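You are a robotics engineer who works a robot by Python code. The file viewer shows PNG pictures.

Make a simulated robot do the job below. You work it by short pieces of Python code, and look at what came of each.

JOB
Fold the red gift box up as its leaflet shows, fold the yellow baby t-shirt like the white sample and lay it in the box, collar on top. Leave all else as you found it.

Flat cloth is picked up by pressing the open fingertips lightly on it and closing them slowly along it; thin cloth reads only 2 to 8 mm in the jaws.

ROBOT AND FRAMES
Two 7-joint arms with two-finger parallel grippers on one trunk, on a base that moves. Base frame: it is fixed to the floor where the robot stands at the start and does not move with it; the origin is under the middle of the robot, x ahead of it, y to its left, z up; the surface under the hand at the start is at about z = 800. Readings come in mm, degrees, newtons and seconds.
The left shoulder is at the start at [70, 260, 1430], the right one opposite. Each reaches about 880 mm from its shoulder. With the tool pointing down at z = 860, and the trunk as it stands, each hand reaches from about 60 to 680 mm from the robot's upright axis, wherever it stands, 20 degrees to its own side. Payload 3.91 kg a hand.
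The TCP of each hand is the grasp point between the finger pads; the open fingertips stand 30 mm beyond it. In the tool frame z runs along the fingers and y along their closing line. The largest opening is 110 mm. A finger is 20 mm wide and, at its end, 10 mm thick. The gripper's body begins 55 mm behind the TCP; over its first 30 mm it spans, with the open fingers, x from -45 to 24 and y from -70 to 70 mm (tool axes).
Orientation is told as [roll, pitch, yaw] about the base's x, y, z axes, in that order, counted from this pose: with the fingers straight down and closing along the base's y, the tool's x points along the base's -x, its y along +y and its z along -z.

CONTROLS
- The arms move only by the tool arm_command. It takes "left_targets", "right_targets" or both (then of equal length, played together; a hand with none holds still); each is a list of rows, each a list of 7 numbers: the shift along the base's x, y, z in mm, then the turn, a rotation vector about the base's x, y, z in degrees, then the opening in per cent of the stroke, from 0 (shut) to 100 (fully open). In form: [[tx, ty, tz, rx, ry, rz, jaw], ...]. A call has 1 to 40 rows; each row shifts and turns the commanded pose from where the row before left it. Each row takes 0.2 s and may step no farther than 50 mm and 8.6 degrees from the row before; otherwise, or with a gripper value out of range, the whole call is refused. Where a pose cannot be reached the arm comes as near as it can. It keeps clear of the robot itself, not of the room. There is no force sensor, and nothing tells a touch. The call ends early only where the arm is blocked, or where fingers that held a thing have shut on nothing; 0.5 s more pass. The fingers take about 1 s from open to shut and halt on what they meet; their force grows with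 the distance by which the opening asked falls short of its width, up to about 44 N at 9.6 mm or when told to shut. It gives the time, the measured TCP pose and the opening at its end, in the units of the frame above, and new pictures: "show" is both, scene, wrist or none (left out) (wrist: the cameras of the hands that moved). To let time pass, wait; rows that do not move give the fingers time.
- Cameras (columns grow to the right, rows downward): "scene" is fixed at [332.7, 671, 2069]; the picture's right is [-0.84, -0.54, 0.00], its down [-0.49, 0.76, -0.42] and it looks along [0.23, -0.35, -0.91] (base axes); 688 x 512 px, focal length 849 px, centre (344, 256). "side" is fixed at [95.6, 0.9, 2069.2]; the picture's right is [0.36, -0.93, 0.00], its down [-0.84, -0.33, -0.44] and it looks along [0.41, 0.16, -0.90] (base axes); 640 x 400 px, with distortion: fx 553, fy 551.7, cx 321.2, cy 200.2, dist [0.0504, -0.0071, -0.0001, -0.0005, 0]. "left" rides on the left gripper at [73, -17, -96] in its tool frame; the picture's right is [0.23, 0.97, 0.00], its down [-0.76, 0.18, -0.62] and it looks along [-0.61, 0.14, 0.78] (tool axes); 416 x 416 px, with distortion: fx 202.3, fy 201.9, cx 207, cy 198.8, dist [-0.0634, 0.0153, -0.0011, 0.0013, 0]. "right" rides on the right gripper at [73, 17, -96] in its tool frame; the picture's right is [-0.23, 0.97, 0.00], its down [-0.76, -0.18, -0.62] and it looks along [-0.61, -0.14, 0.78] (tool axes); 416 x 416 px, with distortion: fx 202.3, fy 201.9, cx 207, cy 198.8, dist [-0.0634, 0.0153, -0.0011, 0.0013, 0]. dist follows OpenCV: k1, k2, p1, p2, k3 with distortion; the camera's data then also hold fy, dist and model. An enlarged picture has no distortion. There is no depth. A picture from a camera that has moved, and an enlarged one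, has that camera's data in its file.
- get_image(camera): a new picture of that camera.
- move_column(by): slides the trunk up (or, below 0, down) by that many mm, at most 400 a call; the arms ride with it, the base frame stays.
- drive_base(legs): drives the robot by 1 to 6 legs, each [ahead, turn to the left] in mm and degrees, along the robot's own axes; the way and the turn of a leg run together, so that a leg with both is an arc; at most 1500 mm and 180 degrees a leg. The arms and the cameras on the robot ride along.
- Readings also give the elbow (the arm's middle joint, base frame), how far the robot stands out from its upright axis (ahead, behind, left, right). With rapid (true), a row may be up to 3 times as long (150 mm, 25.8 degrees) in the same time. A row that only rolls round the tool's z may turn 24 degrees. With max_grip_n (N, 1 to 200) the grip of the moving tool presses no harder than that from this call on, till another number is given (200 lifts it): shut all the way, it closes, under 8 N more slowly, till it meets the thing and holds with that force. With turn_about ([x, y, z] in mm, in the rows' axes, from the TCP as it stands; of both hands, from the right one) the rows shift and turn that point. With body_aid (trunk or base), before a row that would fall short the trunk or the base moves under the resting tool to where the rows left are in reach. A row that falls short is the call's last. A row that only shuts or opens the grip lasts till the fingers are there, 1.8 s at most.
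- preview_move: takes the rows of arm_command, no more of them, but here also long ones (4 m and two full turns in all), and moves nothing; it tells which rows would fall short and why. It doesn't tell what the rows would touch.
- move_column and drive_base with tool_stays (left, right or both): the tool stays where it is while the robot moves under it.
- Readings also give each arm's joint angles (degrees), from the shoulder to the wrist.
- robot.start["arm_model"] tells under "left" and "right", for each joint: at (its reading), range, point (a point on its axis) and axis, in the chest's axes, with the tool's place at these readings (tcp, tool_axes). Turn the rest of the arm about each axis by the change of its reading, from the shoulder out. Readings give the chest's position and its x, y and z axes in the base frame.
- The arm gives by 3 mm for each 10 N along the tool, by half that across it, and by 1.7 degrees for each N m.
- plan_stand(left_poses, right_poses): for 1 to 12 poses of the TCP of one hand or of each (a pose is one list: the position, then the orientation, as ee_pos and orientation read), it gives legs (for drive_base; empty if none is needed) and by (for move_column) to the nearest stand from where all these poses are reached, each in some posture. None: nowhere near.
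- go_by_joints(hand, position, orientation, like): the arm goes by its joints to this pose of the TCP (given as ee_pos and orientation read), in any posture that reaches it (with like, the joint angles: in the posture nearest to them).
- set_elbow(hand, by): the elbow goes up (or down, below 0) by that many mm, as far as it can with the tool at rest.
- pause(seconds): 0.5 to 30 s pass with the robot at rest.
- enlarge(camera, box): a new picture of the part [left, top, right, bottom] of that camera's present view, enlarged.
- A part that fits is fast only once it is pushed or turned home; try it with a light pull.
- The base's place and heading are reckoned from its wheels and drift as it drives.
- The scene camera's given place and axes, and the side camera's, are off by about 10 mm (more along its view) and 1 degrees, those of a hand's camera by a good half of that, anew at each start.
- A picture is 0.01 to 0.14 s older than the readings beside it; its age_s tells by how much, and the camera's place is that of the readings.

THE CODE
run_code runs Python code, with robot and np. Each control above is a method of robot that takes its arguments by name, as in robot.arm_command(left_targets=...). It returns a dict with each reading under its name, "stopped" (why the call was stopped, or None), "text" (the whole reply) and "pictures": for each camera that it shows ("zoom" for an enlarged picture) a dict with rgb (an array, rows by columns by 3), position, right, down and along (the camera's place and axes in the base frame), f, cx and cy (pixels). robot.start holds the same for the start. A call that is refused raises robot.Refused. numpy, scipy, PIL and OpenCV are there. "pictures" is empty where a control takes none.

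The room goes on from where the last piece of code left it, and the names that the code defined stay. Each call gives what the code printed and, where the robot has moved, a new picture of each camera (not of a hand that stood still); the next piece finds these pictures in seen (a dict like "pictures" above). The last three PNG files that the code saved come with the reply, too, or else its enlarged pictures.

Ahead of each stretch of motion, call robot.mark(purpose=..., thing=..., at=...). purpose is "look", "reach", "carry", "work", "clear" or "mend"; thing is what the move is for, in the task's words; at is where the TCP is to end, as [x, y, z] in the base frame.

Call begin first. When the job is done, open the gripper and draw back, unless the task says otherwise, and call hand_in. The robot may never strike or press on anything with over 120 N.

Request:
begin()

```text
The code runs in /workdir/runs/start0.
t: 0.0
left_ee_pos: [401.6, 647.6, 1012.6]
left_orientation: [0.0, 0.0, 0.0]
left_grip_width: 110.1
left_joint angles: [58.5, 74.1, -79.2, 73.5, -68.8, -2.4, 88.1]
left_elbow: [186.0, 616.0, 1366.0]
right_ee_pos: [519.0, -153.6, 945.7]
right_orientation: [0.0, 0.0, -0.1]
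right_grip_width: 110.1
right_joint angles: [18.7, -5.7, -8.8, 85.9, -9.3, -105.5, 19.3]
right_elbow: [220.0, -218.0, 1084.0]
trunk travel left (down, up): [-940.0, 0.0]
robot x, y, heading: [-2.7, -1.4, 0.1]
stands out: [570.0, 280.0, 720.0, 320.0]
chest position: [0.2, 0.3, 1429.9]
chest axes: [[1.0, 0.0, -0.0001], [0.0, 1.0, -0.0003], [0.0001, 0.0003, 1.0]]
at 0 s; pictures: scene, right, left, side
```

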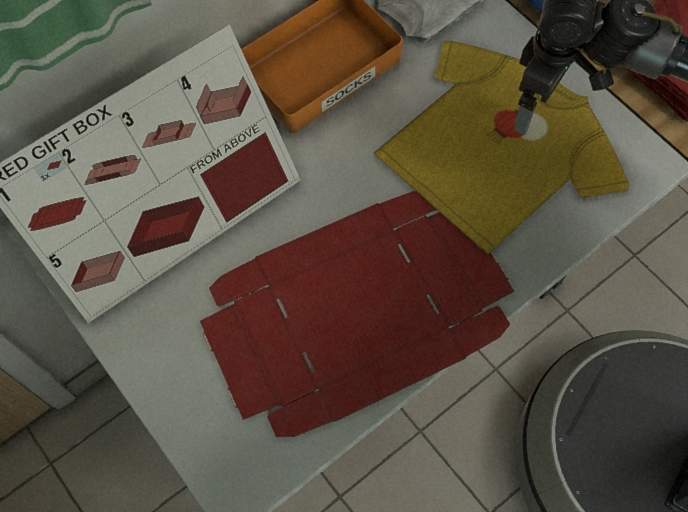

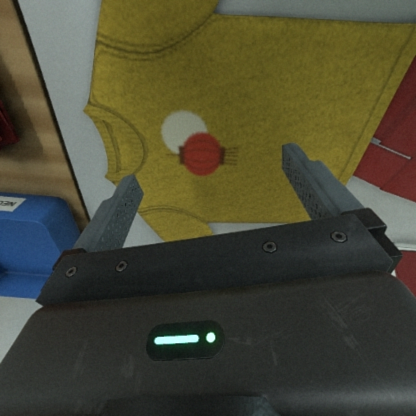

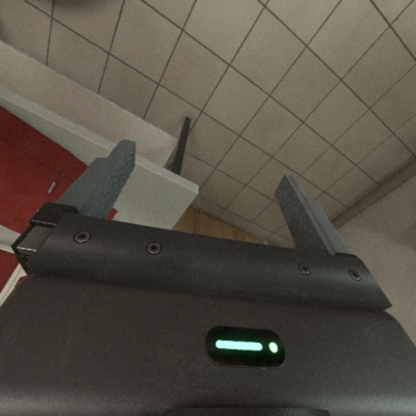

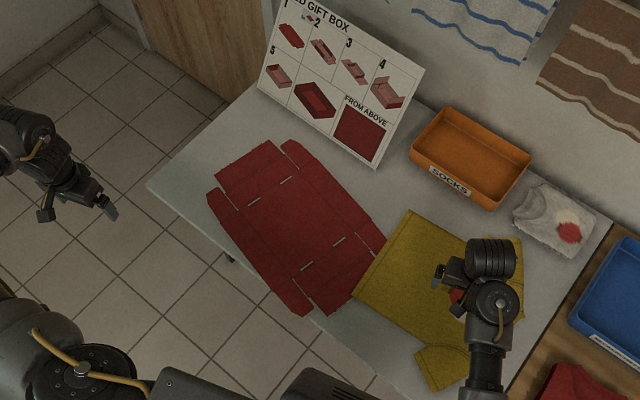

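```python
from PIL import Image
import json
print({k:(v if k!='pictures' else None) for k,v in robot.start.items()})
def save(p,name):
    Image.fromarray(p['rgb']).save(name)
r=robot.enlarge(camera='scene',box=[0,20,310,330]); save(r['pictures']['zoom'],'a.png'); print(r['pictures']['zoom']['rgb'].shape)
r=robot.enlarge(camera='scene',box=[180,170,530,450]); save(r['pictures']['zoom'],'b.png')
r=robot.enlarge(camera='side',box=[490,165,630,275]); save(r['pictures']['zoom'],'c.png')
print({k:v for k,v in r['pictures']['zoom'].items() if k!='rgb'})
```

```text
{'stopped': None, 'text': 't: 0.0\nleft_ee_pos: [401.6, 647.6, 1012.6]\nleft_orientation: [0.0, 0.0, 0.0]\nleft_grip_width: 110.1\nleft_joint angles: [58.5, 74.1, -79.2, 73.5, -68.8, -2.4, 88.1]\nleft_elbow: [186.0, 616.0, 1366.0]\nright_ee_pos: [519.0, -153.6, 945.7]\nright_orientation: [0.0, 0.0, -0.1]\nright_grip_width: 110.1\nright_joint angles: [18.7, -5.7, -8.8, 85.9, -9.3, -105.5, 19.3]\nright_elbow: [220.0, -218.0, 1084.0]\ntrunk travel left (down, up): [-940.0, 0.0]\nrobot x, y, heading: [-2.7, -1.4, 0.1]\nstands out: [570.0, 280.0, 720.0, 320.0]\nchest position: [0.2, 0.3, 1429.9]\nchest axes: [[1.0, 0.0, -0.0001], [0.0, 1.0, -0.0003], [0.0001, 0.0003, 1.0]]', 't': 0.0, 'left_ee_pos': [401.6, 647.6, 1012.6], 'left_orientation': [0.0, 0.0, 0.0], 'left_grip_width': 110.1, 'left_joint angles': [58.5, 74.1, -79.2, 73.5, -68.8, -2.4, 88.1], 'left_elbow': [186.0, 616.0, 1366.0], 'right_ee_pos': [519.0, -153.6, 945.7], 'right_orientation': [0.0, 0.0, -0.1], 'right_grip_width': 110.1, 'right_joint angles': [18.7, -5.7, -8.8, 85.9, -9.3, -105.5, 19.3], 'right_elbow': [220.0, -218.0, 1084.0], 'trunk travel left (down, up)': [-940.0, 0.0], 'robot x, y, heading': [-2.7, -1.4, 0.1], 'stands out': [570.0, 280.0, 720.0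, 320.0], 'chest position': [0.2, 0.3, 1429.9], 'chest axes': [[1.0, 0.0, -0.0001], [0.0, 1.0, -0.0003], [0.0001, 0.0003, 1.0]], 'pictures': None, 'arm_model': {'left': {'at': [58.46, 74.14, -79.2, 73.45, -68.81, -2.37, 88.06], 'range': [[-66.0, 170.0], [-23.0, 147.0], [-147.0, 147.0], [2.0, 144.0], [-84.0, 84.0], [-115.0, 115.0], [-172.0, 172.0]], 'point': [[69.8, 187.4, 0.1], [69.8, 259.8, 0.1], [96.2, 369.0, -16.0], [186.0, 615.5, -64.2], [401.3, 650.3, -149.4], [401.3, 647.1, -226.8], [401.3, 647.1, -281.8]], 'axis': [[0.0, -1.0, -0.0003], [0.523, -0.0002, 0.8524], [-0.2329, -0.962, 0.1427], [-0.3601, -0.051, -0.9315], [0.034, -0.9986, 0.0415], [-0.9994, -0.0341, 0.0002], [0.0002, 0.0001, 1.0]], 'slides': [False, False, False, False, False, False, False], 'tcp': [401.3, 647.1, -416.8], 'tool_axes': [[-1.0, -0.0003, 0.0002], [-0.0003, 1.0, -0.0001], [-0.0002, -0.0001, -1.0]]}, 'right': {'at': [18.71, -5.7, -8.76, 85.95, -9.33, -105.51, 19.27], 'range': [[-66.0, 170.0], [-23.0, 147.0], [-147.0, 147.0], [2.0, 144.0], [-84.0, 84.0], [-115.0, 115.0], [-172.0, 172.0]], 'point': [[69.8, -188.1, 0.0], [69.8, -260.5, 0.0], [106.1, -249.2, -107.0], [219.5, -218.1, -346.3], [448.2, -178.7, -314.9], [518.7, -154.2, -294.1], [518.7, -154.2, -349.1]], 'axis': [[0.0, -1.0, -0.0003], [-0.9471, 0.0001, -0.3209], [0.3193, 0.0996, -0.9424], [0.1758, -0.9834, -0.0443], [0.2527, 0.0886, -0.9635], [0.3277, -0.9448, -0.0009], [0.0002, 0.001, -1.0]], 'slides': [False, False, False, False, False, False, False], 'tcp': [518.8, -154.0, -484.1], 'tool_axes': [[-1.0, 0.0025, -0.0002], [0.0025, 1.0, 0.001], [0.0002, 0.001, -1.0]]}}}
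(512, 688, 3)
{'position': array([9.5600e+01, 9.0000e-01, 2.0692e+03]), 'right': array([ 0.362 , -0.9322,  0.    ]), 'down': array([-0.8373, -0.3251, -0.4396]), 'along': array([ 0.4098,  0.1591, -0.8982]), 'f': 1999.8, 'cx': -530.6, 'cy': 126.9, 'age_s': 0.058}
at 0 s; pictures: a.png, b.png, c.png
```

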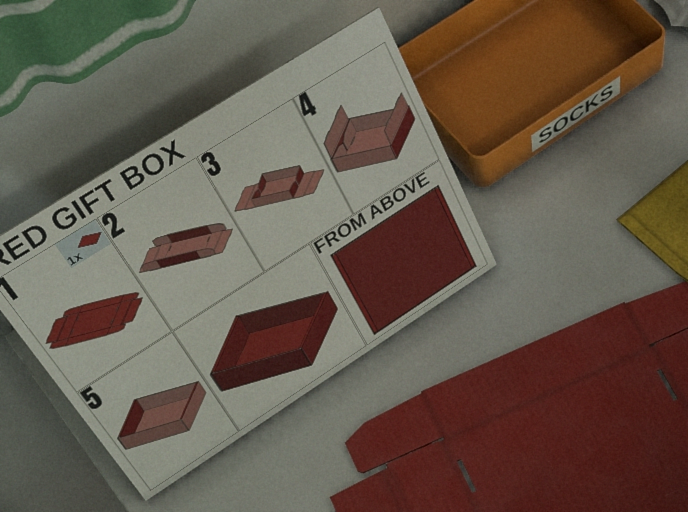

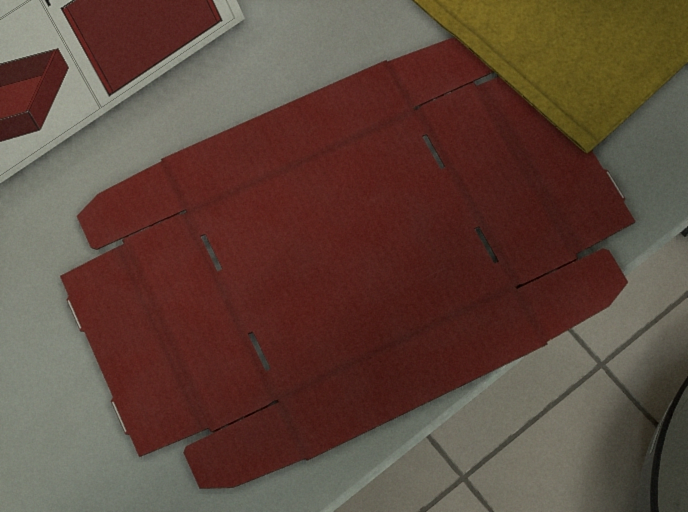

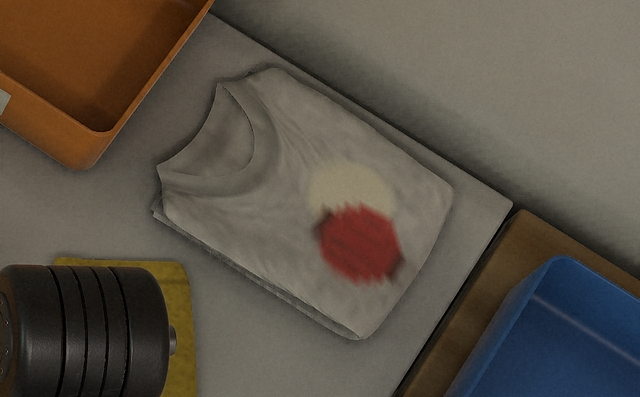

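```python
r=robot.enlarge(camera='scene',box=[15,140,160,248]); save(r['pictures']['zoom'],'a.png')
r=robot.enlarge(camera='scene',box=[130,65,270,169]); save(r['pictures']['zoom'],'b.png')
r=robot.enlarge(camera='scene',box=[60,170,230,300]); save(r['pictures']['zoom'],'c.png')
```

```text
at 0 s; pictures: a.png, b.png, c.png
```

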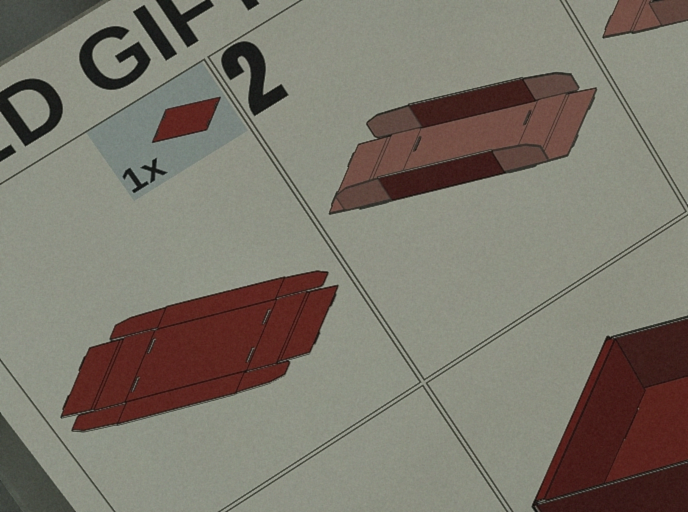

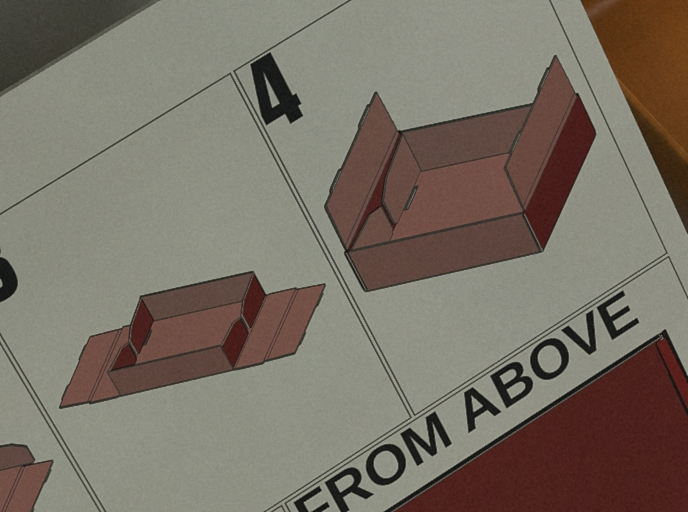

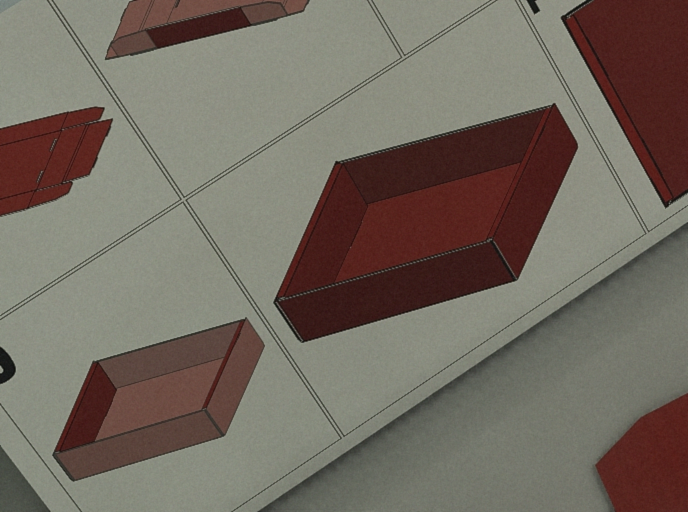

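```python
import cv2
def proj(p,P):
    P=np.atleast_2d(np.array(P,float)); d=P-np.array(p['position'])
    x=d@np.array(p['right']); y=d@np.array(p['down']); z=d@np.array(p['along'])
    x=x/z;y=y/z
    if p.get('dist') is not None:
        k1,k2,p1,p2,k3=p['dist']; r2=x*x+y*y
        f=1+k1*r2+k2*r2**2+k3*r2**3
        x,y=x*f+2*p1*x*y+p2*(r2+2*x*x), y*f+p1*(r2+2*y*y)+2*p2*x*y
    fy=p.get('fy',p['f'])
    return np.stack([p['cx']+p['f']*x,p['cy']+fy*y],-1)
def ray(p,uv):
    fy=p.get('fy',p['f'])
    x=(uv[0]-p['cx'])/p['f']; y=(uv[1]-p['cy'])/fy
    if p.get('dist') is not None:
        q=cv2.undistortPoints(np.array([[[uv[0],uv[1]]]],float),np.array([[p['f'],0,p['cx']],[0,fy,p['cy']],[0,0,1]]),np.array(p['dist'],float))[0,0]; x,y=q
    d=np.array(p['along'])+x*np.array(p['right'])+y*np.array(p['down'])
    return np.array(p['position']),d/np.linalg.norm(d)
def onz(p,uv,z=800):
    o,d=ray(p,uv); return o+d*(z-o[2])/d[2]
def tri(*obs):
    A=np.zeros((3,3));b=np.zeros(3)
    for p,uv in obs:
        o,d=ray(p,uv); M=np.eye(3)-np.outer(d,d); A+=M;b+=M@o
    X=np.linalg.solve(A,b)
    return X,[np.round(proj(p,X)[0]-uv,1) for p,uv in obs]
def ortho(p,x0,x1,y0,y1,z=800,s=1.0,grid=50,gain=1.5):
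    # picture: up = +x, left = +y
    xs=np.arange(x1,x0,-1/s); ys=np.arange(y1,y0,-1/s)
    X,Y=np.meshgrid(xs,ys,indexing='ij')
    P=np.stack([X.ravel(),Y.ravel(),np.full(X.size,z)],-1)
    uv=proj(p,P).astype(np.float32).reshape(X.shape+(2,))
    im=cv2.remap(p['rgb'],uv[...,0],uv[...,1],cv2.INTER_CUBIC)
    im=np.clip(im.astype(float)*gain,0,255).astype(np.uint8)
    if grid:
        ov=im.copy()
        for x in range(int(np.ceil(x0/grid)*grid),int(x1),grid):
            v=int(round((x1-x)*s)); cv2.line(ov,(0,v),(im.shape[1],v),(0,255,255),1)
        for y in range(int(np.ceil(y0/grid)*grid),int(y1),grid):
            u=int(round((y1-y)*s)); cv2.line(ov,(u,0),(u,im.shape[0]),(0,255,255),1)
        im=cv2.addWeighted(ov,0.25,im,0.75,0)
        for x in range(int(np.ceil(x0/grid)*grid),int(x1),grid):
            v=int(round((x1-x)*s)); cv2.putText(im,str(x),(2,v-2),cv2.FONT_HERSHEY_SIMPLEX,0.4,(0,255,255),1)
        for y in range(int(np.ceil(y0/grid)*grid),int(y1),grid):
            u=int(round((y1-y)*s)); cv2.putText(im,str(y),(u+2,12),cv2.FONT_HERSHEY_SIMPLEX,0.4,(0,255,255),1)
    return im
S0=robot.start['pictures']
for k,p in S0.items(): print(k,{a:b for a,b in p.items() if a!='rgb'})
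Image.fromarray(ortho(S0['scene'],250,1050,-500,650)).save('a.png')
Image.fromarray(ortho(S0['side'],250,1050,-500,650)).save('b.png')
```

```text
scene {'position': array([ 332.7,  671. , 2069. ]), 'right': array([-0.8395, -0.5434,  0.    ]), 'down': array([-0.4939,  0.7631, -0.4169]), 'along': array([ 0.2265, -0.35  , -0.909 ]), 'f': 849.2, 'cx': 344.0, 'cy': 256.0, 'age_s': 0.073}
right {'position': array([ 447.2, -135.7, 1040.8]), 'right': array([ 2.291e-01,  9.734e-01, -3.000e-04]), 'down': array([ 0.7622, -0.1792,  0.622 ]), 'along': array([ 0.6054, -0.1428, -0.783 ]), 'f': 202.3, 'cx': 207.0, 'cy': 198.8, 'fy': 201.9, 'dist': array([-0.0634,  0.0153, -0.0011,  0.0013,  0.    ]), 'model': 'radial', 'age_s': 0.03}
left {'position': array([ 328.8,  631. , 1108. ]), 'right': array([-2.281e-01,  9.737e-01, -9.000e-04]), 'down': array([0.7624, 0.1791, 0.6217]), 'along': array([ 0.6055,  0.1411, -0.7832]), 'f': 202.3, 'cx': 207.0, 'cy': 198.8, 'fy': 201.9, 'dist': array([-0.0634,  0.0153, -0.0011,  0.0013,  0.    ]), 'model': 'radial', 'age_s': 0.037}
side {'position': array([9.5600e+01, 9.0000e-01, 2.0692e+03]), 'right': array([ 0.362 , -0.9322,  0.    ]), 'down': array([-0.8373, -0.3251, -0.4396]), 'along': array([ 0.4098,  0.1591, -0.8982]), 'f': 553.0, 'cx': 321.2, 'cy': 200.2, 'fy': 551.7, 'dist': array([ 0.0504, -0.0071, -0.0001, -0.0005,  0.    ]), 'model': 'radial', 'age_s': 0.058}
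at 0 s; pictures: a.png, b.png
```

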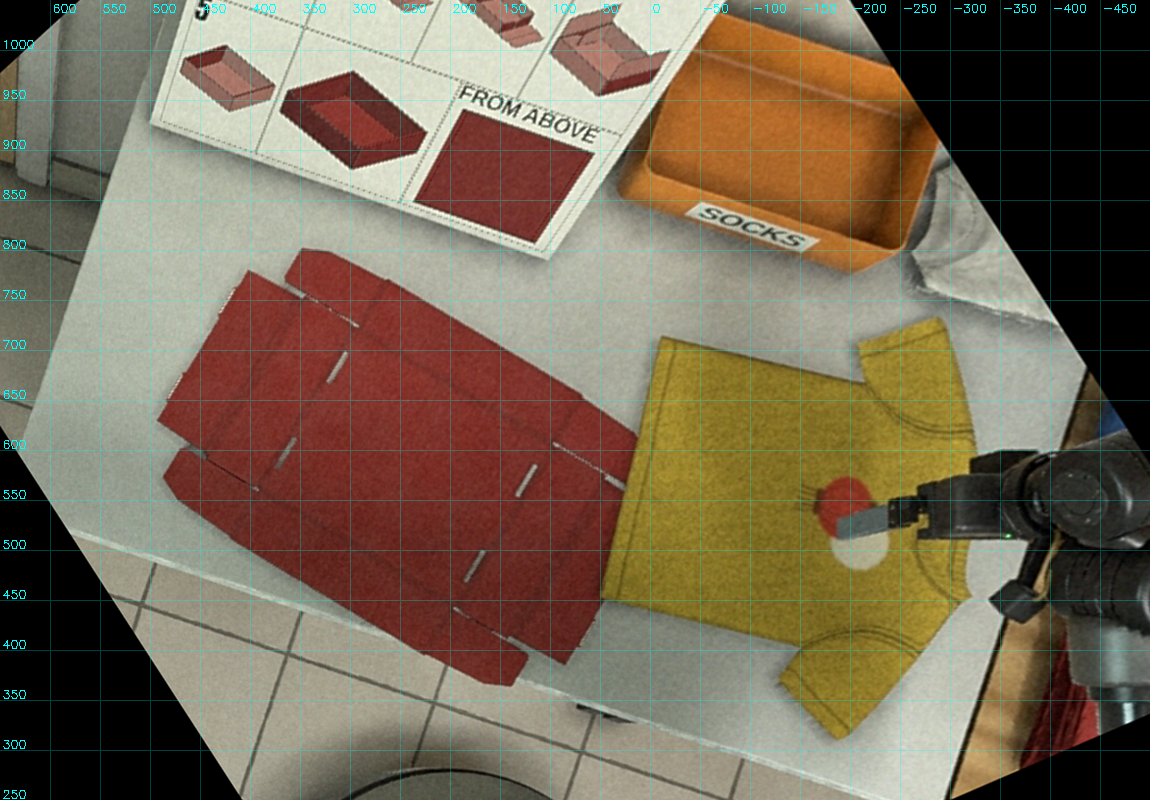

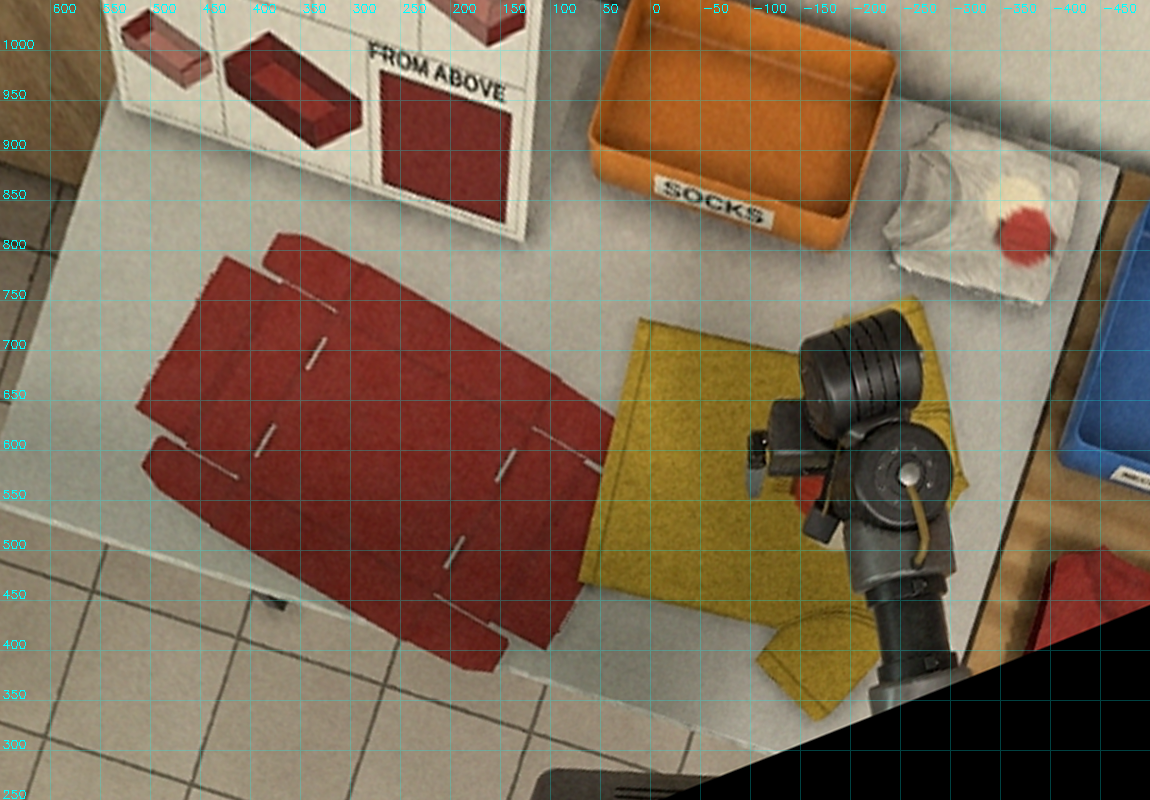

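```python
def zoom(cam,box,name=None,gain=1.5):
    p=robot.enlarge(camera=cam,box=[int(b) for b in box])['pictures']['zoom']
    p['cam']=cam
    if name: Image.fromarray(np.clip(p['rgb']*float(gain),0,255).astype(np.uint8)).save(name)
    return p
Z1=zoom('scene',[190,255,362,383],'a.png',2)
Z2=zoom('scene',[215,330,387,458],'b.png',2)
Z3=zoom('scene',[365,235,537,363],'c.png',2)
```

```text
at 0 s; pictures: a.png, b.png, c.png
```

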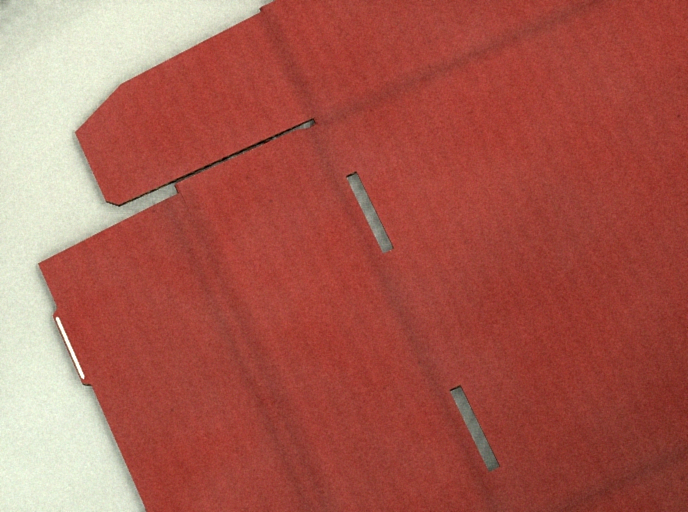

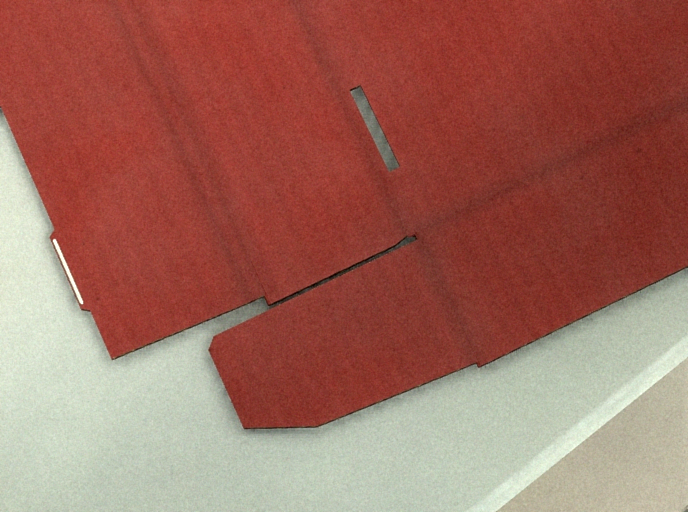

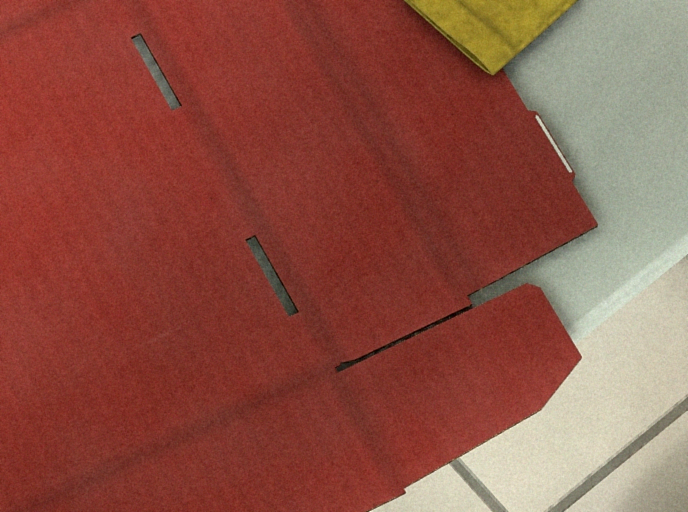

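```python
Z4=zoom('scene',[345,180,517,308],'a.png',2)
Y1=zoom('side',[195,130,355,230],'b.png',2)
Y2=zoom('side',[250,220,410,320],'c.png',2)
```

```text
at 0 s; pictures: a.png, b.png, c.png
```

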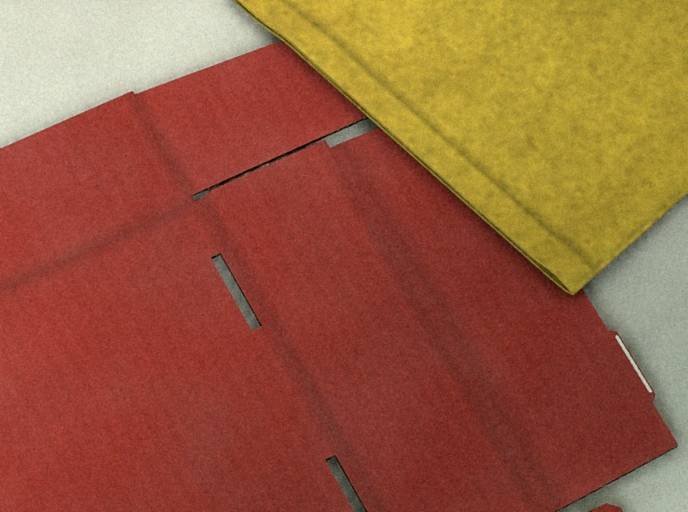

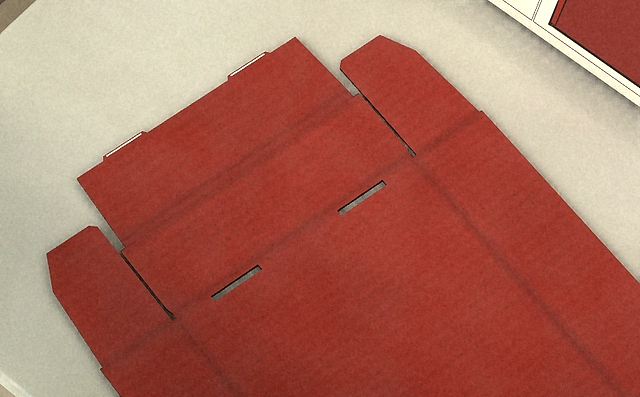

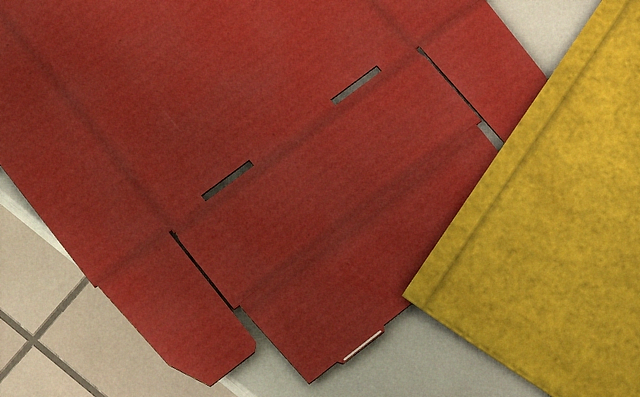

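```python
R1=zoom('right',[256,0,416,260],'a.png',2)
L1=zoom('left',[0,80,220,300],'b.png',2)
R2=zoom('right',[40,0,416,300],'c.png',2)
```

```text
at 0 s; pictures: a.png, b.png, c.png
```

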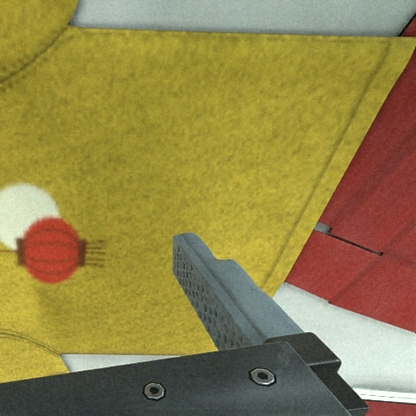

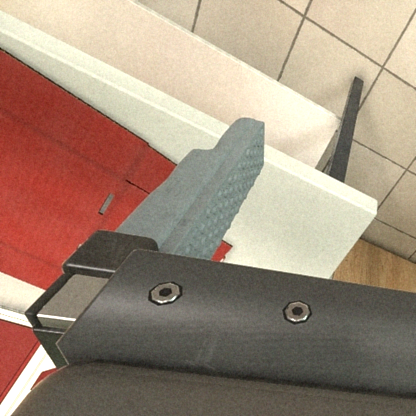

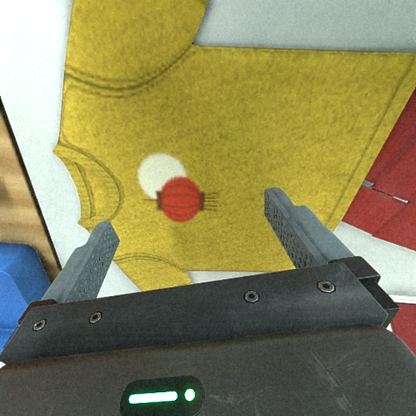

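```python
Z5=zoom('scene',[470,60,610,164],'a.png',2.5)
Y3=zoom('side',[400,230,540,318],'b.png',2.5)
Y4=zoom('side',[40,160,170,241],'c.png',2.5)
def tooltf(pos,ori):
    from scipy.spatial.transform import Rotation as Ro
    R=Ro.from_euler('xyz',ori,degrees=True).as_matrix()@np.diag([-1,1,-1.])
    return np.array(pos,float),R
for h,Z in (('right',Z5),('right',Y3),('left',Y4)):
    p,R=tooltf(robot.start[h+'_ee_pos'],robot.start[h+'_orientation'])
    for sy in (-1,1):
        print(h,sy,proj(Z,[p+R@np.array([sx*10,sy*yy,30]) for sx in (-1,1) for yy in (55,65)]).round(0).tolist())
```

```text
right -1 [[314.0, 108.0], [328.0, 87.0], [367.0, 134.0], [381.0, 114.0]]
right 1 [[157.0, 340.0], [142.0, 362.0], [211.0, 369.0], [196.0, 391.0]]
right -1 [[397.0, 315.0], [418.0, 322.0], [387.0, 353.0], [407.0, 361.0]]
right 1 [[173.0, 233.0], [153.0, 226.0], [161.0, 271.0], [141.0, 263.0]]
left -1 [[381.0, 244.0], [401.0, 251.0], [358.0, 282.0], [378.0, 290.0]]
left 1 [[167.0, 163.0], [148.0, 156.0], [142.0, 201.0], [123.0, 193.0]]
at 0 s; pictures: a.png, b.png, c.png
```

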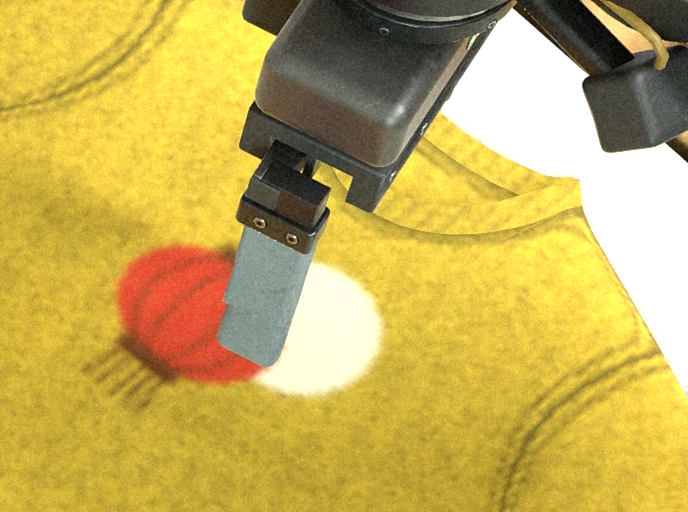

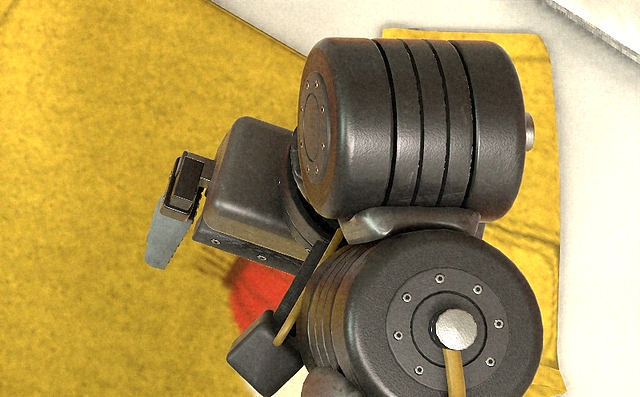

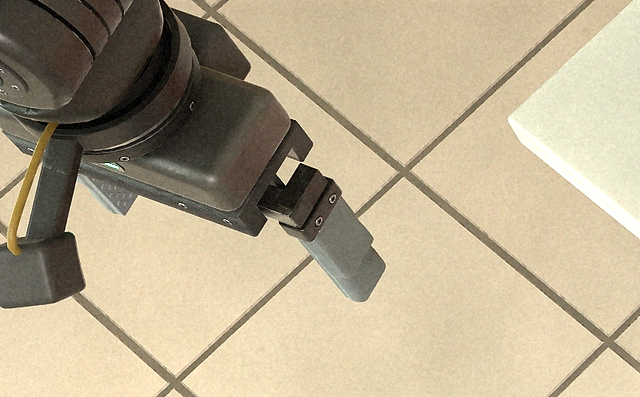

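```python
from scipy.spatial.transform import Rotation as Ro
from scipy.optimize import least_squares
OBS={ # name: list of (pic,uv)
'LFtip':[(Z1,(77,132)),(Y1,(381,35))],
'LFch':[(Z1,(122,82)),(Y1,(417,50))],
'LFwall':[(Z1,(260,8)),(Y1,(483,111))],
'LFnotch':[(Z1,(314,121)),(Y1,(413,154))],
'LFout':[(Z1,(175,184)),(Y1,(359,95))],
'LFflap':[(Z1,(38,264)),(Y1,(296,37))],
'LFslot':[(Z1,(370,212)),(Y1,(362,197))],
'LNslot':[(Z1,(474.5,428)),(Z2,(375,128)),(Y1,(236,282))],
'LNflap':[(Z2,(112,358)),(Y1,(77,179))],
'LNtip':[(Z2,(245,429)),(Y1,(47,255))],
'LNch':[(Z2,(318,427)),(Y1,(53,293))],
'LNwall':[(Z2,(480,367)),(Y1,(100,369))],
'LNnotch':[(Z2,(413,238)),(Y1,(173,317))],
'LNout':[(Z2,(269,305)),(Y1,(121,252))],
'RFslot':[(Z3,(156,71)),(Y2,(356,85))],
'RNslot':[(Z3,(272,275)),(Y2,(227,180)),(L1,(105,204))],
'RNnotch':[(Z3,(339,369)),(Y2,(173,233))],
'RNout':[(Z3,(472,307)),(Y2,(235,309))],
'RNflap':[(Z3,(597,226)),(Y2,(309,383))],
'RNtip':[(Z3,(581,357)),(Y2,(210,386))],
'RNch':[(Z3,(541,409)),(Y2,(170,366))],
'RNwall':[(Z3,(405,492)),(Y2,(94,287)),(L1,(148,141))],
'hemN':[(Z3,(494,74)),(Y2,(403,296))],
'RFnotch':[(Z4,(194,197)),(Y2,(419,48)),(R1,(381,254))],
'RFout':[(Z4,(326,140)),(Y2,(481,121)),(R1,(331,229))],
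'RFwall':[(Z4,(132,92)),(R1,(329,303))],
'lantern':[(Z5,(191,314)),(R2,(180,199)),(R1,(50,250))],
'collarN':[(Z5,(579,179)),(R2,(54,148))],
'tcorner':[(Y4,(509,120)),(L1,(377,205))],
}
pR,RR=tooltf(robot.start['right_ee_pos'],robot.start['right_orientation'])
pL,RL=tooltf(robot.start['left_ee_pos'],robot.start['left_orientation'])
FIX=[(Z5,(245.5,356),pR+RR@np.array([0,64,30]),4),(Y3,(153,267),pR+RR@np.array([0,64,30]),4),(Y4,(377,283),pL+RL@np.array([0,-64,30]),4)]
CAMS=['scene','side','left','right']
def corr(p,c):
    # c: 3 shift (mm) + 3 rot (deg), in the camera's own axes
    A=np.stack([p['right'],p['down'],p['along']],1)
    U,_,Vt=np.linalg.svd(A); A=U@Vt
    B=A@Ro.from_rotvec(np.radians(c[3:])).as_matrix()
    q=dict(p); q['position']=np.array(p['position'])+A@c[:3]; q['right'],q['down'],q['along']=B.T
    return q
def bundle(OBS,FIX,ZP={},verbose=True):
    names=list(OBS)
    X0=np.array([tri(*OBS[n])[0] for n in names])
    def res(x):
        C={k:x[6*i:6*i+6] for i,k in enumerate(CAMS)}; X=x[24:].reshape(-1,3); r=[]
        for n,P in zip(names,X):
            for p,uv in OBS[n]:
                r+=list((proj(corr(p,C[p['cam']]),P)[0]-uv)/1.2)
            if n in ZP: r.append((P[2]-ZP[n][0])/ZP[n][1])
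        for p,uv,P,s in FIX: r+=list((proj(corr(p,C[p['cam']]),P)[0]-uv)/s)
        for k in CAMS:
            s=np.array([7,7,12,.7,.7,.7]) if k in('scene','side') else np.array([3,3,4,.4,.4,.4])
            r+=list(C[k]/s)
        sl=[X[names.index(n)][2] for n in names if n.endswith('slot') and n[0] in 'LR']
        r+=list((np.array(sl)-np.mean(sl))/0.3)
        return np.array(r)
    s=least_squares(res,np.r_[np.zeros(24),X0.ravel()],loss='soft_l1',f_scale=2)
    C={k:s.x[6*i:6*i+6] for i,k in enumerate(CAMS)}; X=dict(zip(names,s.x[24:].reshape(-1,3)))
    if verbose:
        print('cost',s.cost)
        for k in C: print(k,C[k].round(2))
        for n in names: print(n,X[n].round(1),[ (proj(corr(p,C[p['cam']]),X[n])[0]-uv).round(1).tolist() for p,uv in OBS[n]])
        for p,uv,P,sg in FIX: print('fix',(proj(corr(p,C[p['cam']]),P)[0]-uv).round(1))
    return C,X
C,X=bundle(OBS,FIX)
```

```text
cost 306.29506440181933
scene [-0.42  3.22 -0.19 -0.06 -1.1   0.24]
side [-6.07 -0.8   9.82  0.1   0.37  0.35]
left [ 1.5000e-01  6.0000e-02 -3.0986e+02  6.0000e-02 -2.6000e-01  9.6500e+00]
right [ 0.14  3.27 -4.8  -0.17  0.34 -1.05]
LFtip [822.2 366.6 799.1] [[-0.2, -0.3], [-0.3, 0.4]]
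LFch [819.7 339.2 799.6] [[-0.1, -0.1], [-0.1, 0.2]]
LFwall [792.5 281.  797. ] [[-0.0, -0.1], [-0.1, 0.1]]
LFnotch [743.2 311.4 801.3] [[-0.0, -0.0], [-0.0, 0.0]]
LFout [775.7 363.  796.7] [[0.4, 0.6], [0.8, -1.1]]
LFflap [801.5 420.3 797.5] [[0.0, 0.0], [0.0, -0.1]]
LFslot [701.8 331.1 800.6] [[0.1, -0.3], [-0.5, -0.2]]
LNslot [616.1 382.8 800.6] [[0.3, -0.1], [-0.2, -0.1], [-0.3, -0.3]]
LNflap [649.4 511.3 797.9] [[0.2, 0.3], [0.4, -0.5]]
LNtip [592.  505.7 796.6] [[-0.0, -0.0], [-0.0, 0.0]]
LNch [569.3 490.2 796.2] [[0.2, 0.3], [0.4, -0.5]]
LNwall [530.5 438.5 798.5] [[-0.1, -0.1], [-0.1, 0.1]]
LNnotch [579.7 410.7 798.4] [[-0.1, -0.2], [-0.2, 0.3]]
LNout [611.4 462.  796.4] [[0.2, 0.3], [0.4, -0.5]]
RFslot [589.2 143.5 800.6] [[0.1, -0.1], [-0.1, -0.2]]
RNslot [503.5 195.1 800.7] [[-0.1, -0.2], [0.4, -0.2], [1.2, -13.7]]
RNnotch [461.4 213.9 797.5] [[-0.2, -0.2], [-0.3, 0.3]]
RNout [430.5 162.4 797.1] [[-0.6, -0.9], [-1.0, 1.3]]
RNflap [405.  105.8 798.7] [[-0.2, -0.2], [-0.3, 0.3]]
RNtip [383.4 158.7 799.1] [[0.2, 0.3], [0.4, -0.4]]
RNch [386.4 185.2 796.7] [[0.1, 0.1], [0.1, -0.1]]
RNwall [414.2 244.6 798.3] [[-0.4, 1.0], [0.6, -0.2], [-28.3, 0.3]]
hemN [471.8  71.7 804. ] [[-0.1, -0.2], [-0.2, 0.3]]
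RFnotch [627.1 115.2 798.4] [[-0.4, -0.4], [0.2, 0.2], [0.3, -1.1]]
RFout [593.9  63.7 800.2] [[0.1, 0.2], [-0.1, 0.5], [0.0, 1.1]]
RFwall [675.1  87.4 799. ] [[-0.2, -0.4], [0.2, -1.2]]
lantern [ 565.  -171.2  797.1] [[0.3, 0.6], [-0.5, 1.0], [-0.1, 1.1]]
collarN [ 470.3 -270.   833.8] [[-0.1, -0.1], [-0.1, -0.3]]
tcorner [557.  657.4 808.8] [[0.3, 0.8], [2.7, 17.5]]
fix [ 7.5 -1.7]
fix [ -1.4 -15.7]
fix [-3.   0.3]
at 0 s; pictures: none, as the robot has not moved
```

```python
OBS['RNslot']=OBS['RNslot'][:2]; OBS['RNwall']=OBS['RNwall'][:2]
for n in ('LNslot','LNwall','RNslot','RNwall','LNtip','LNch','LNflap','tcorner'): print(n,proj(L1,X[n]).round(0))
OBS['LNslot'].append((L1,(105,204))); OBS['LNwall'].append((L1,(148,141)))
del OBS['collarN']
C,X=bundle(OBS,FIX)
```

```text
LNslot [[103. 208.]]
LNwall [[145. 146.]]
RNslot [[-190.   53.]]
RNwall [[-197.  -69.]]
LNtip [[224. 210.]]
LNch [[207. 189.]]
LNflap [[231. 249.]]
tcorner [[367. 217.]]
cost 21.7254304209915
scene [-2.6   1.24 -3.08 -0.16 -0.98  0.21]
side [-5.84 -1.83  7.69  0.01  0.36  0.4 ]
left [ 0.37  3.33 -2.84 -0.36  0.02  0.28]
right [ 0.68  2.77 -2.58 -0.13  0.43 -1.21]
LFtip [822.3 366.6 797.2] [[-0.2, -0.2], [-0.3, 0.4]]
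LFch [819.7 339.1 797.8] [[-0.1, -0.1], [-0.1, 0.1]]
LFwall [792.4 280.8 795.2] [[-0.0, -0.0], [-0.0, 0.1]]
LFnotch [742.9 311.3 799.7] [[0.0, 0.0], [0.0, -0.0]]
LFout [775.6 363.  795. ] [[0.4, 0.6], [0.8, -1.1]]
LFflap [801.6 420.5 795.6] [[0.0, 0.0], [0.1, -0.1]]
LFslot [701.4 331.1 799.3] [[0.2, -0.3], [-0.6, -0.3]]
LNslot [615.5 383.  799.3] [[0.3, -0.2], [-0.2, -0.2], [-0.3, -0.3], [0.4, -0.7]]
LNflap [649.1 511.8 796.3] [[0.2, 0.3], [0.4, -0.5]]
LNtip [591.5 506.2 795.1] [[-0.0, -0.1], [-0.1, 0.1]]
LNch [568.7 490.7 794.8] [[0.2, 0.2], [0.3, -0.4]]
LNwall [529.9 438.9 796.6] [[-0.5, 0.2], [0.1, 0.4], [-0.8, -0.1]]
LNnotch [579.  411.  797.1] [[-0.1, -0.2], [-0.3, 0.3]]
LNout [610.9 462.3 795. ] [[0.2, 0.2], [0.3, -0.4]]
RFslot [588.4 143.  799.3] [[0.0, 0.1], [0.1, -0.1]]
RNslot [502.4 194.8 799.3] [[-0.1, 0.3], [0.5, 0.1]]
RNnotch [460.3 213.7 796.8] [[-0.2, -0.2], [-0.3, 0.3]]
RNout [429.2 162.1 796.6] [[-0.6, -0.9], [-1.1, 1.3]]
RNflap [403.6 105.4 798.4] [[-0.2, -0.2], [-0.3, 0.3]]
RNtip [382.  158.4 798.8] [[0.2, 0.3], [0.3, -0.4]]
RNch [385.  185.  796.3] [[0.0, 0.1], [0.1, -0.1]]
RNwall [412.8 244.5 798.8] [[0.2, 0.3], [0.4, -0.5]]
hemN [470.6  71.2 803.5] [[-0.1, -0.2], [-0.2, 0.2]]
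RFnotch [626.4 114.7 797.4] [[-0.4, -0.3], [0.2, 0.1], [0.3, -1.0]]
RFout [593.   63.1 799.3] [[0.1, 0.2], [-0.0, 0.3], [0.0, 0.8]]
RFwall [674.3  87.  798.2] [[-0.2, -0.3], [0.2, -0.9]]
lantern [ 563.2 -169.7  800.2] [[0.2, 0.5], [-0.4, 0.8], [-0.1, 0.8]]
tcorner [564.6 669.8 785.5] [[0.2, 0.6], [0.6, 1.5]]
fix [ 4.  -1.3]
fix [ -2.3 -18.6]
fix [-1.3 -0.9]
at 0 s; pictures: none, as the robot has not moved
```

```python
FIX=[(Z5,(245.5,356),pR+RR@np.array([0,64,30]),4),(Y3,(144,264),pR+RR@np.array([9,64,30]),4),(Y3,(163,270),pR+RR@np.array([9,55,30]),4),(Y4,(377,283),pL+RL@np.array([0,-64,30]),4)]
ZP={n:(799,2.0) for n in OBS if n[0] in 'LR'}
C,X=bundle(OBS,FIX,ZP,verbose=False); print({k:v.round(2) for k,v in C.items()})
def cal(p,cam=None):
    return corr(p,C[cam or p['cam']])
def zoom(cam,box,name=None,gain=1.5):
    p=robot.enlarge(camera=cam,box=[int(b) for b in box])['pictures']['zoom']
    p['cam']=cam
    if name: Image.fromarray(np.clip(p['rgb']*float(gain),0,255).astype(np.uint8)).save(name)
    return p
cen=np.mean([X[n] for n in ('LFnotch','LNnotch','RFnotch','RNnotch')],0)
u=(X['LFslot']+X['LNslot']-X['RFslot']-X['RNslot']); u[2]=0; u/=np.linalg.norm(u); v=np.array([u[1],-u[0],0])
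print(cen,u,v,np.degrees(np.arctan2(u[0],u[1])))
for n in X: print(n,np.round([(X[n]-cen)@u,(X[n]-cen)@v,X[n][2]],1))
def ortho2(p,c,u,a0,a1,b0,b1,z,s=2,grid=20,gain=1.8):
    # picture: left = +u, up = +v
    v=np.array([u[1],-u[0],0]); A=np.arange(a1,a0,-1/s); B=np.arange(b1,b0,-1/s)
    BB,AA=np.meshgrid(B,A,indexing='ij')
    P=c[None]*[1,1,0]+AA.reshape(-1,1)*u+BB.reshape(-1,1)*v+[0,0,z]
    uv=proj(p,P).astype(np.float32).reshape(AA.shape+(2,))
    im=cv2.remap(p['rgb'],uv[...,0],uv[...,1],cv2.INTER_CUBIC)
    im=np.clip(im.astype(float)*gain,0,255).astype(np.uint8)
    if grid:
        ov=im.copy()
        bs=range(int(np.ceil(b0/grid)*grid),int(b1),grid); as_=range(int(np.ceil(a0/grid)*grid),int(a1),grid)
        for x in bs: w=int(round((b1-x)*s)); cv2.line(ov,(0,w),(im.shape[1],w),(0,255,255),1)
        for y in as_: w=int(round((a1-y)*s)); cv2.line(ov,(w,0),(w,im.shape[0]),(0,255,255),1)
        im=cv2.addWeighted(ov,0.2,im,0.8,0)
        for x in bs: cv2.putText(im,str(x),(2,int(round((b1-x)*s))-2),cv2.FONT_HERSHEY_SIMPLEX,0.35,(0,90,255),1)
        for y in as_: cv2.putText(im,str(y),(int(round((a1-y)*s))+2,12),cv2.FONT_HERSHEY_SIMPLEX,0.35,(0,90,255),1)
    return im
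Zb=zoom('scene',[185,180,530,440])
Image.fromarray(ortho2(cal(Zb),cen,u,-270,270,-170,170,799,s=2.2)).save('a.png')
Image.fromarray(ortho2(cal(Z1),cen,u,80,260,-10,160,799,s=5,grid=10)).save('b.png')
Image.fromarray(ortho(cal(S0['side'],'side'),200,1200,-550,750,z=798,s=0.9)).save('c.png')
```

```text
{'scene': array([-1.43,  0.27, -2.26, -0.18, -0.98,  0.27]), 'side': array([-1.2 , -0.65,  6.61,  0.04,  0.18,  0.52]), 'left': array([-0.13,  3.79, -3.93, -0.36, -0.02,  0.35]), 'right': array([ 0.47,  2.34, -2.87, -0.11,  0.45, -1.18])}
[601.18094773 262.00279509 799.01181851] [0.51597879 0.85660136 0.        ] [ 0.85660136 -0.51597879  0.        ] 31.062901345700606
LFtip [202.2 134.7 799.1]
LFch [177.4 146.8 799.4]
LFwall [113.3 153.  797.8]
LFnotch [114.1  95.7 800.4]
LFout [175.   96.2 797.9]
LFflap [237.6  88.9 798.4]
LFslot [109.7  49.9 800.1]
LNslot [109.9 -50.3 800.1]
LNflap [237.3 -88.4 798.9]
LNtip [ 202.9 -134.9  798.2]
LNch [ 177.9 -146.4  798. ]
LNwall [ 113.7 -152.7  798.6]
LNnotch [115.1 -96.3 799.1]
LNout [175.4 -95.7 798. ]
RFslot [-109.6   49.9  800.1]
RNslot [-109.4  -50.3  800.1]
RNnotch [-114.9  -96.4  798.3]
RNout [-175.   -96.4  798.1]
RNflap [-236.9  -88.9  799. ]
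RNtip [-202.7 -134.7  799.3]
RNch [-178.2 -146.   797.8]
RNwall [-113.1 -152.7  799.6]
hemN [-231.7  -13.9  804.1]
RFnotch [-114.3   96.9  798.3]
RFout [-175.6   95.   799.9]
RFwall [-113.3  152.2  799. ]
lantern [-389.9  188.9  801.8]
tcorner [ 329.2 -242.1  788.5]
at 0 s; pictures: a.png, b.png, c.png
```

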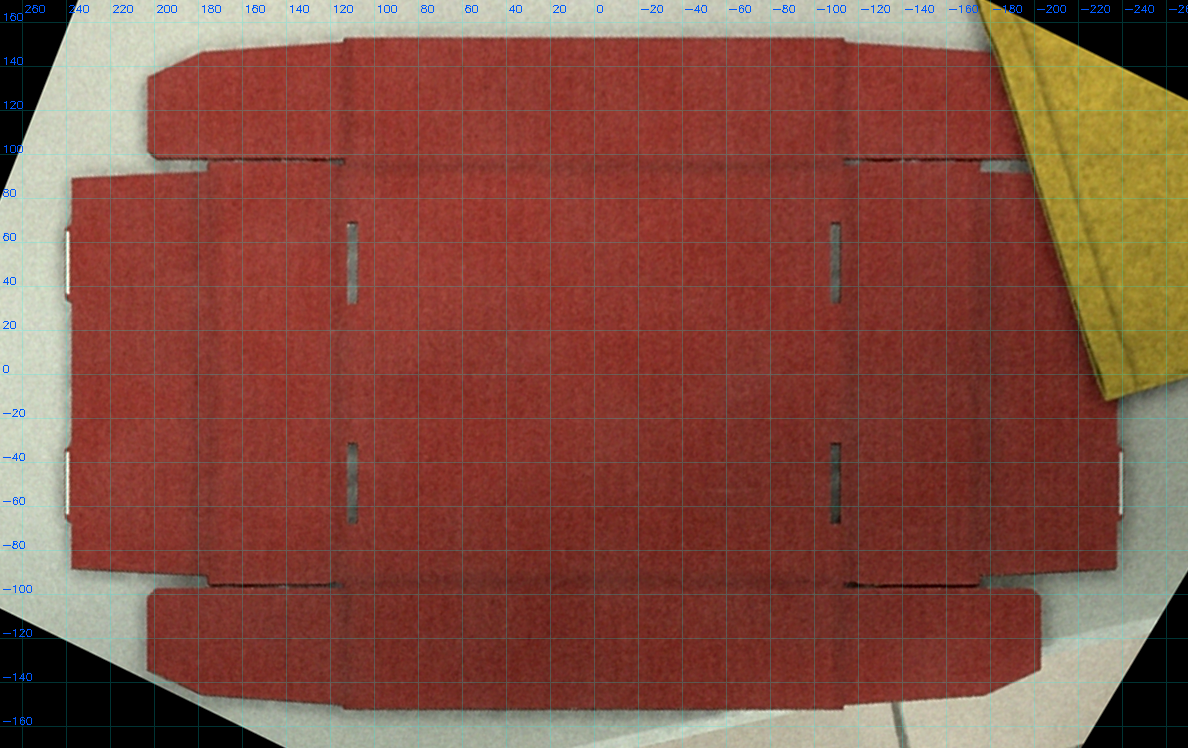

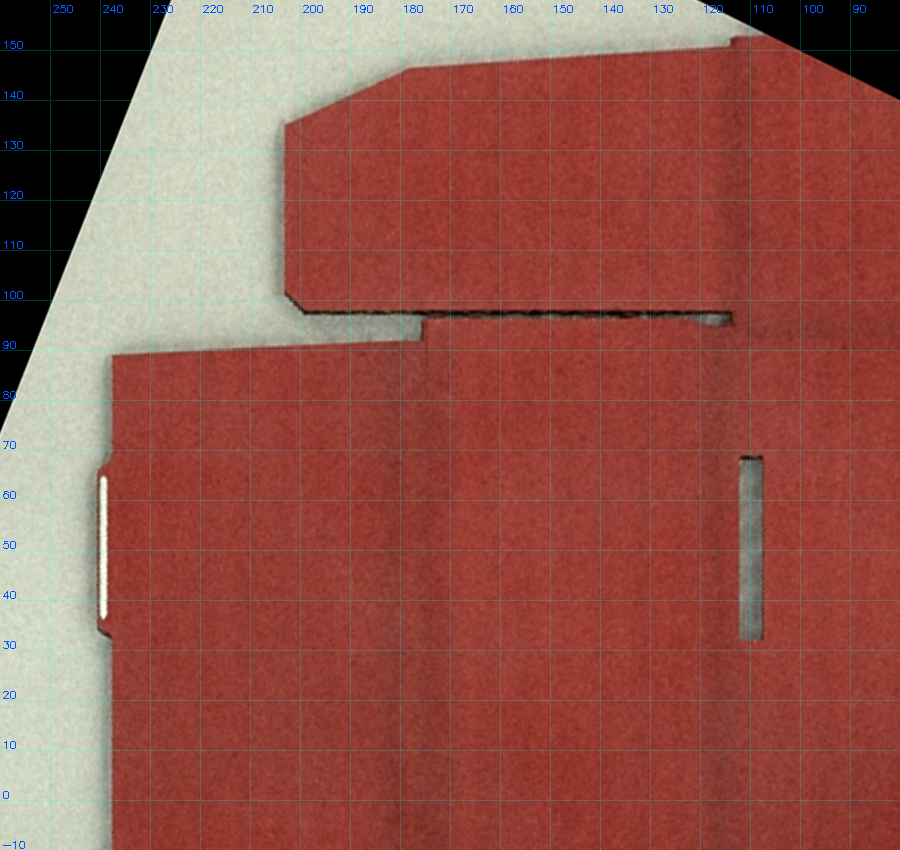

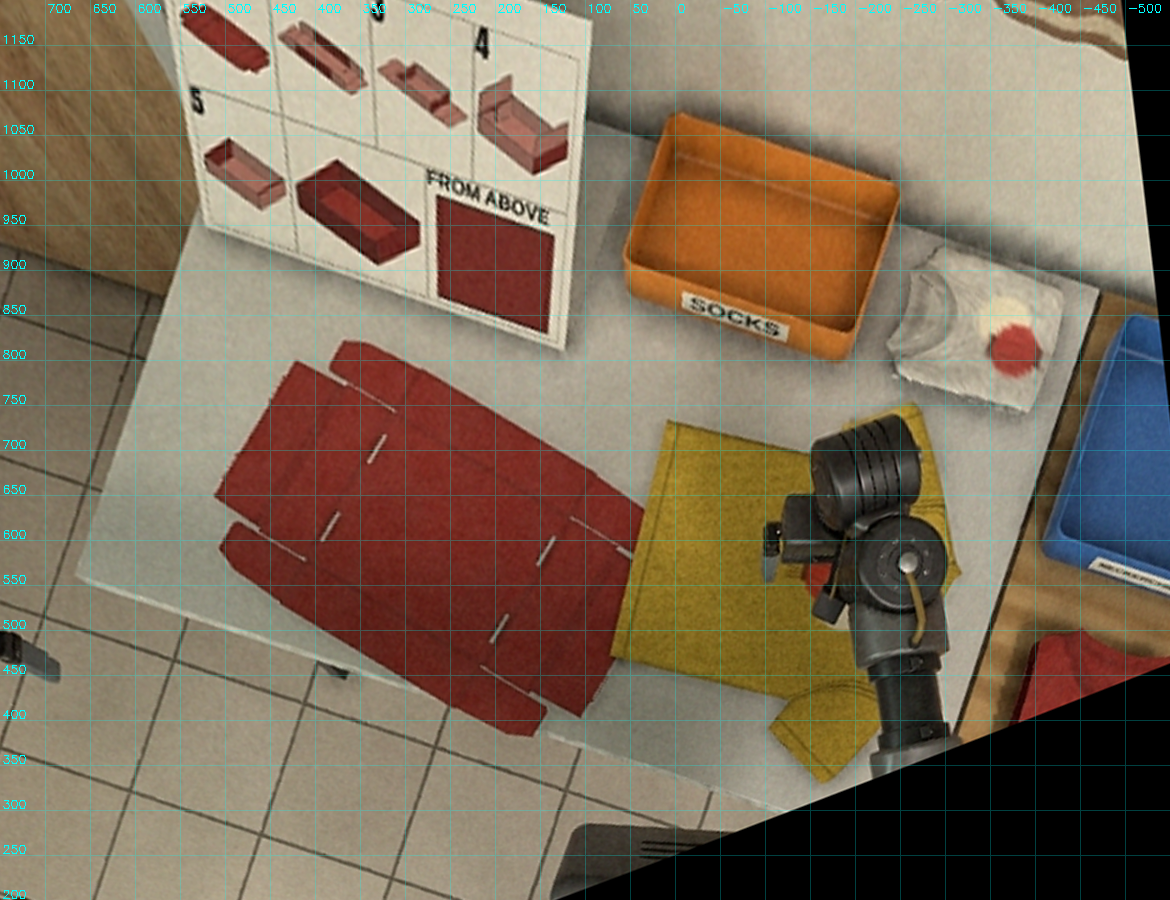

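```python
W1=zoom('side',[505,175,615,265],'a.png',2.0)
W2=zoom('side',[0,0,330,300],'b.png',2.0)
W3=zoom('scene',[400,10,688,260],'c.png',1.8)
```

```text
at 0 s; pictures: a.png, b.png, c.png
```

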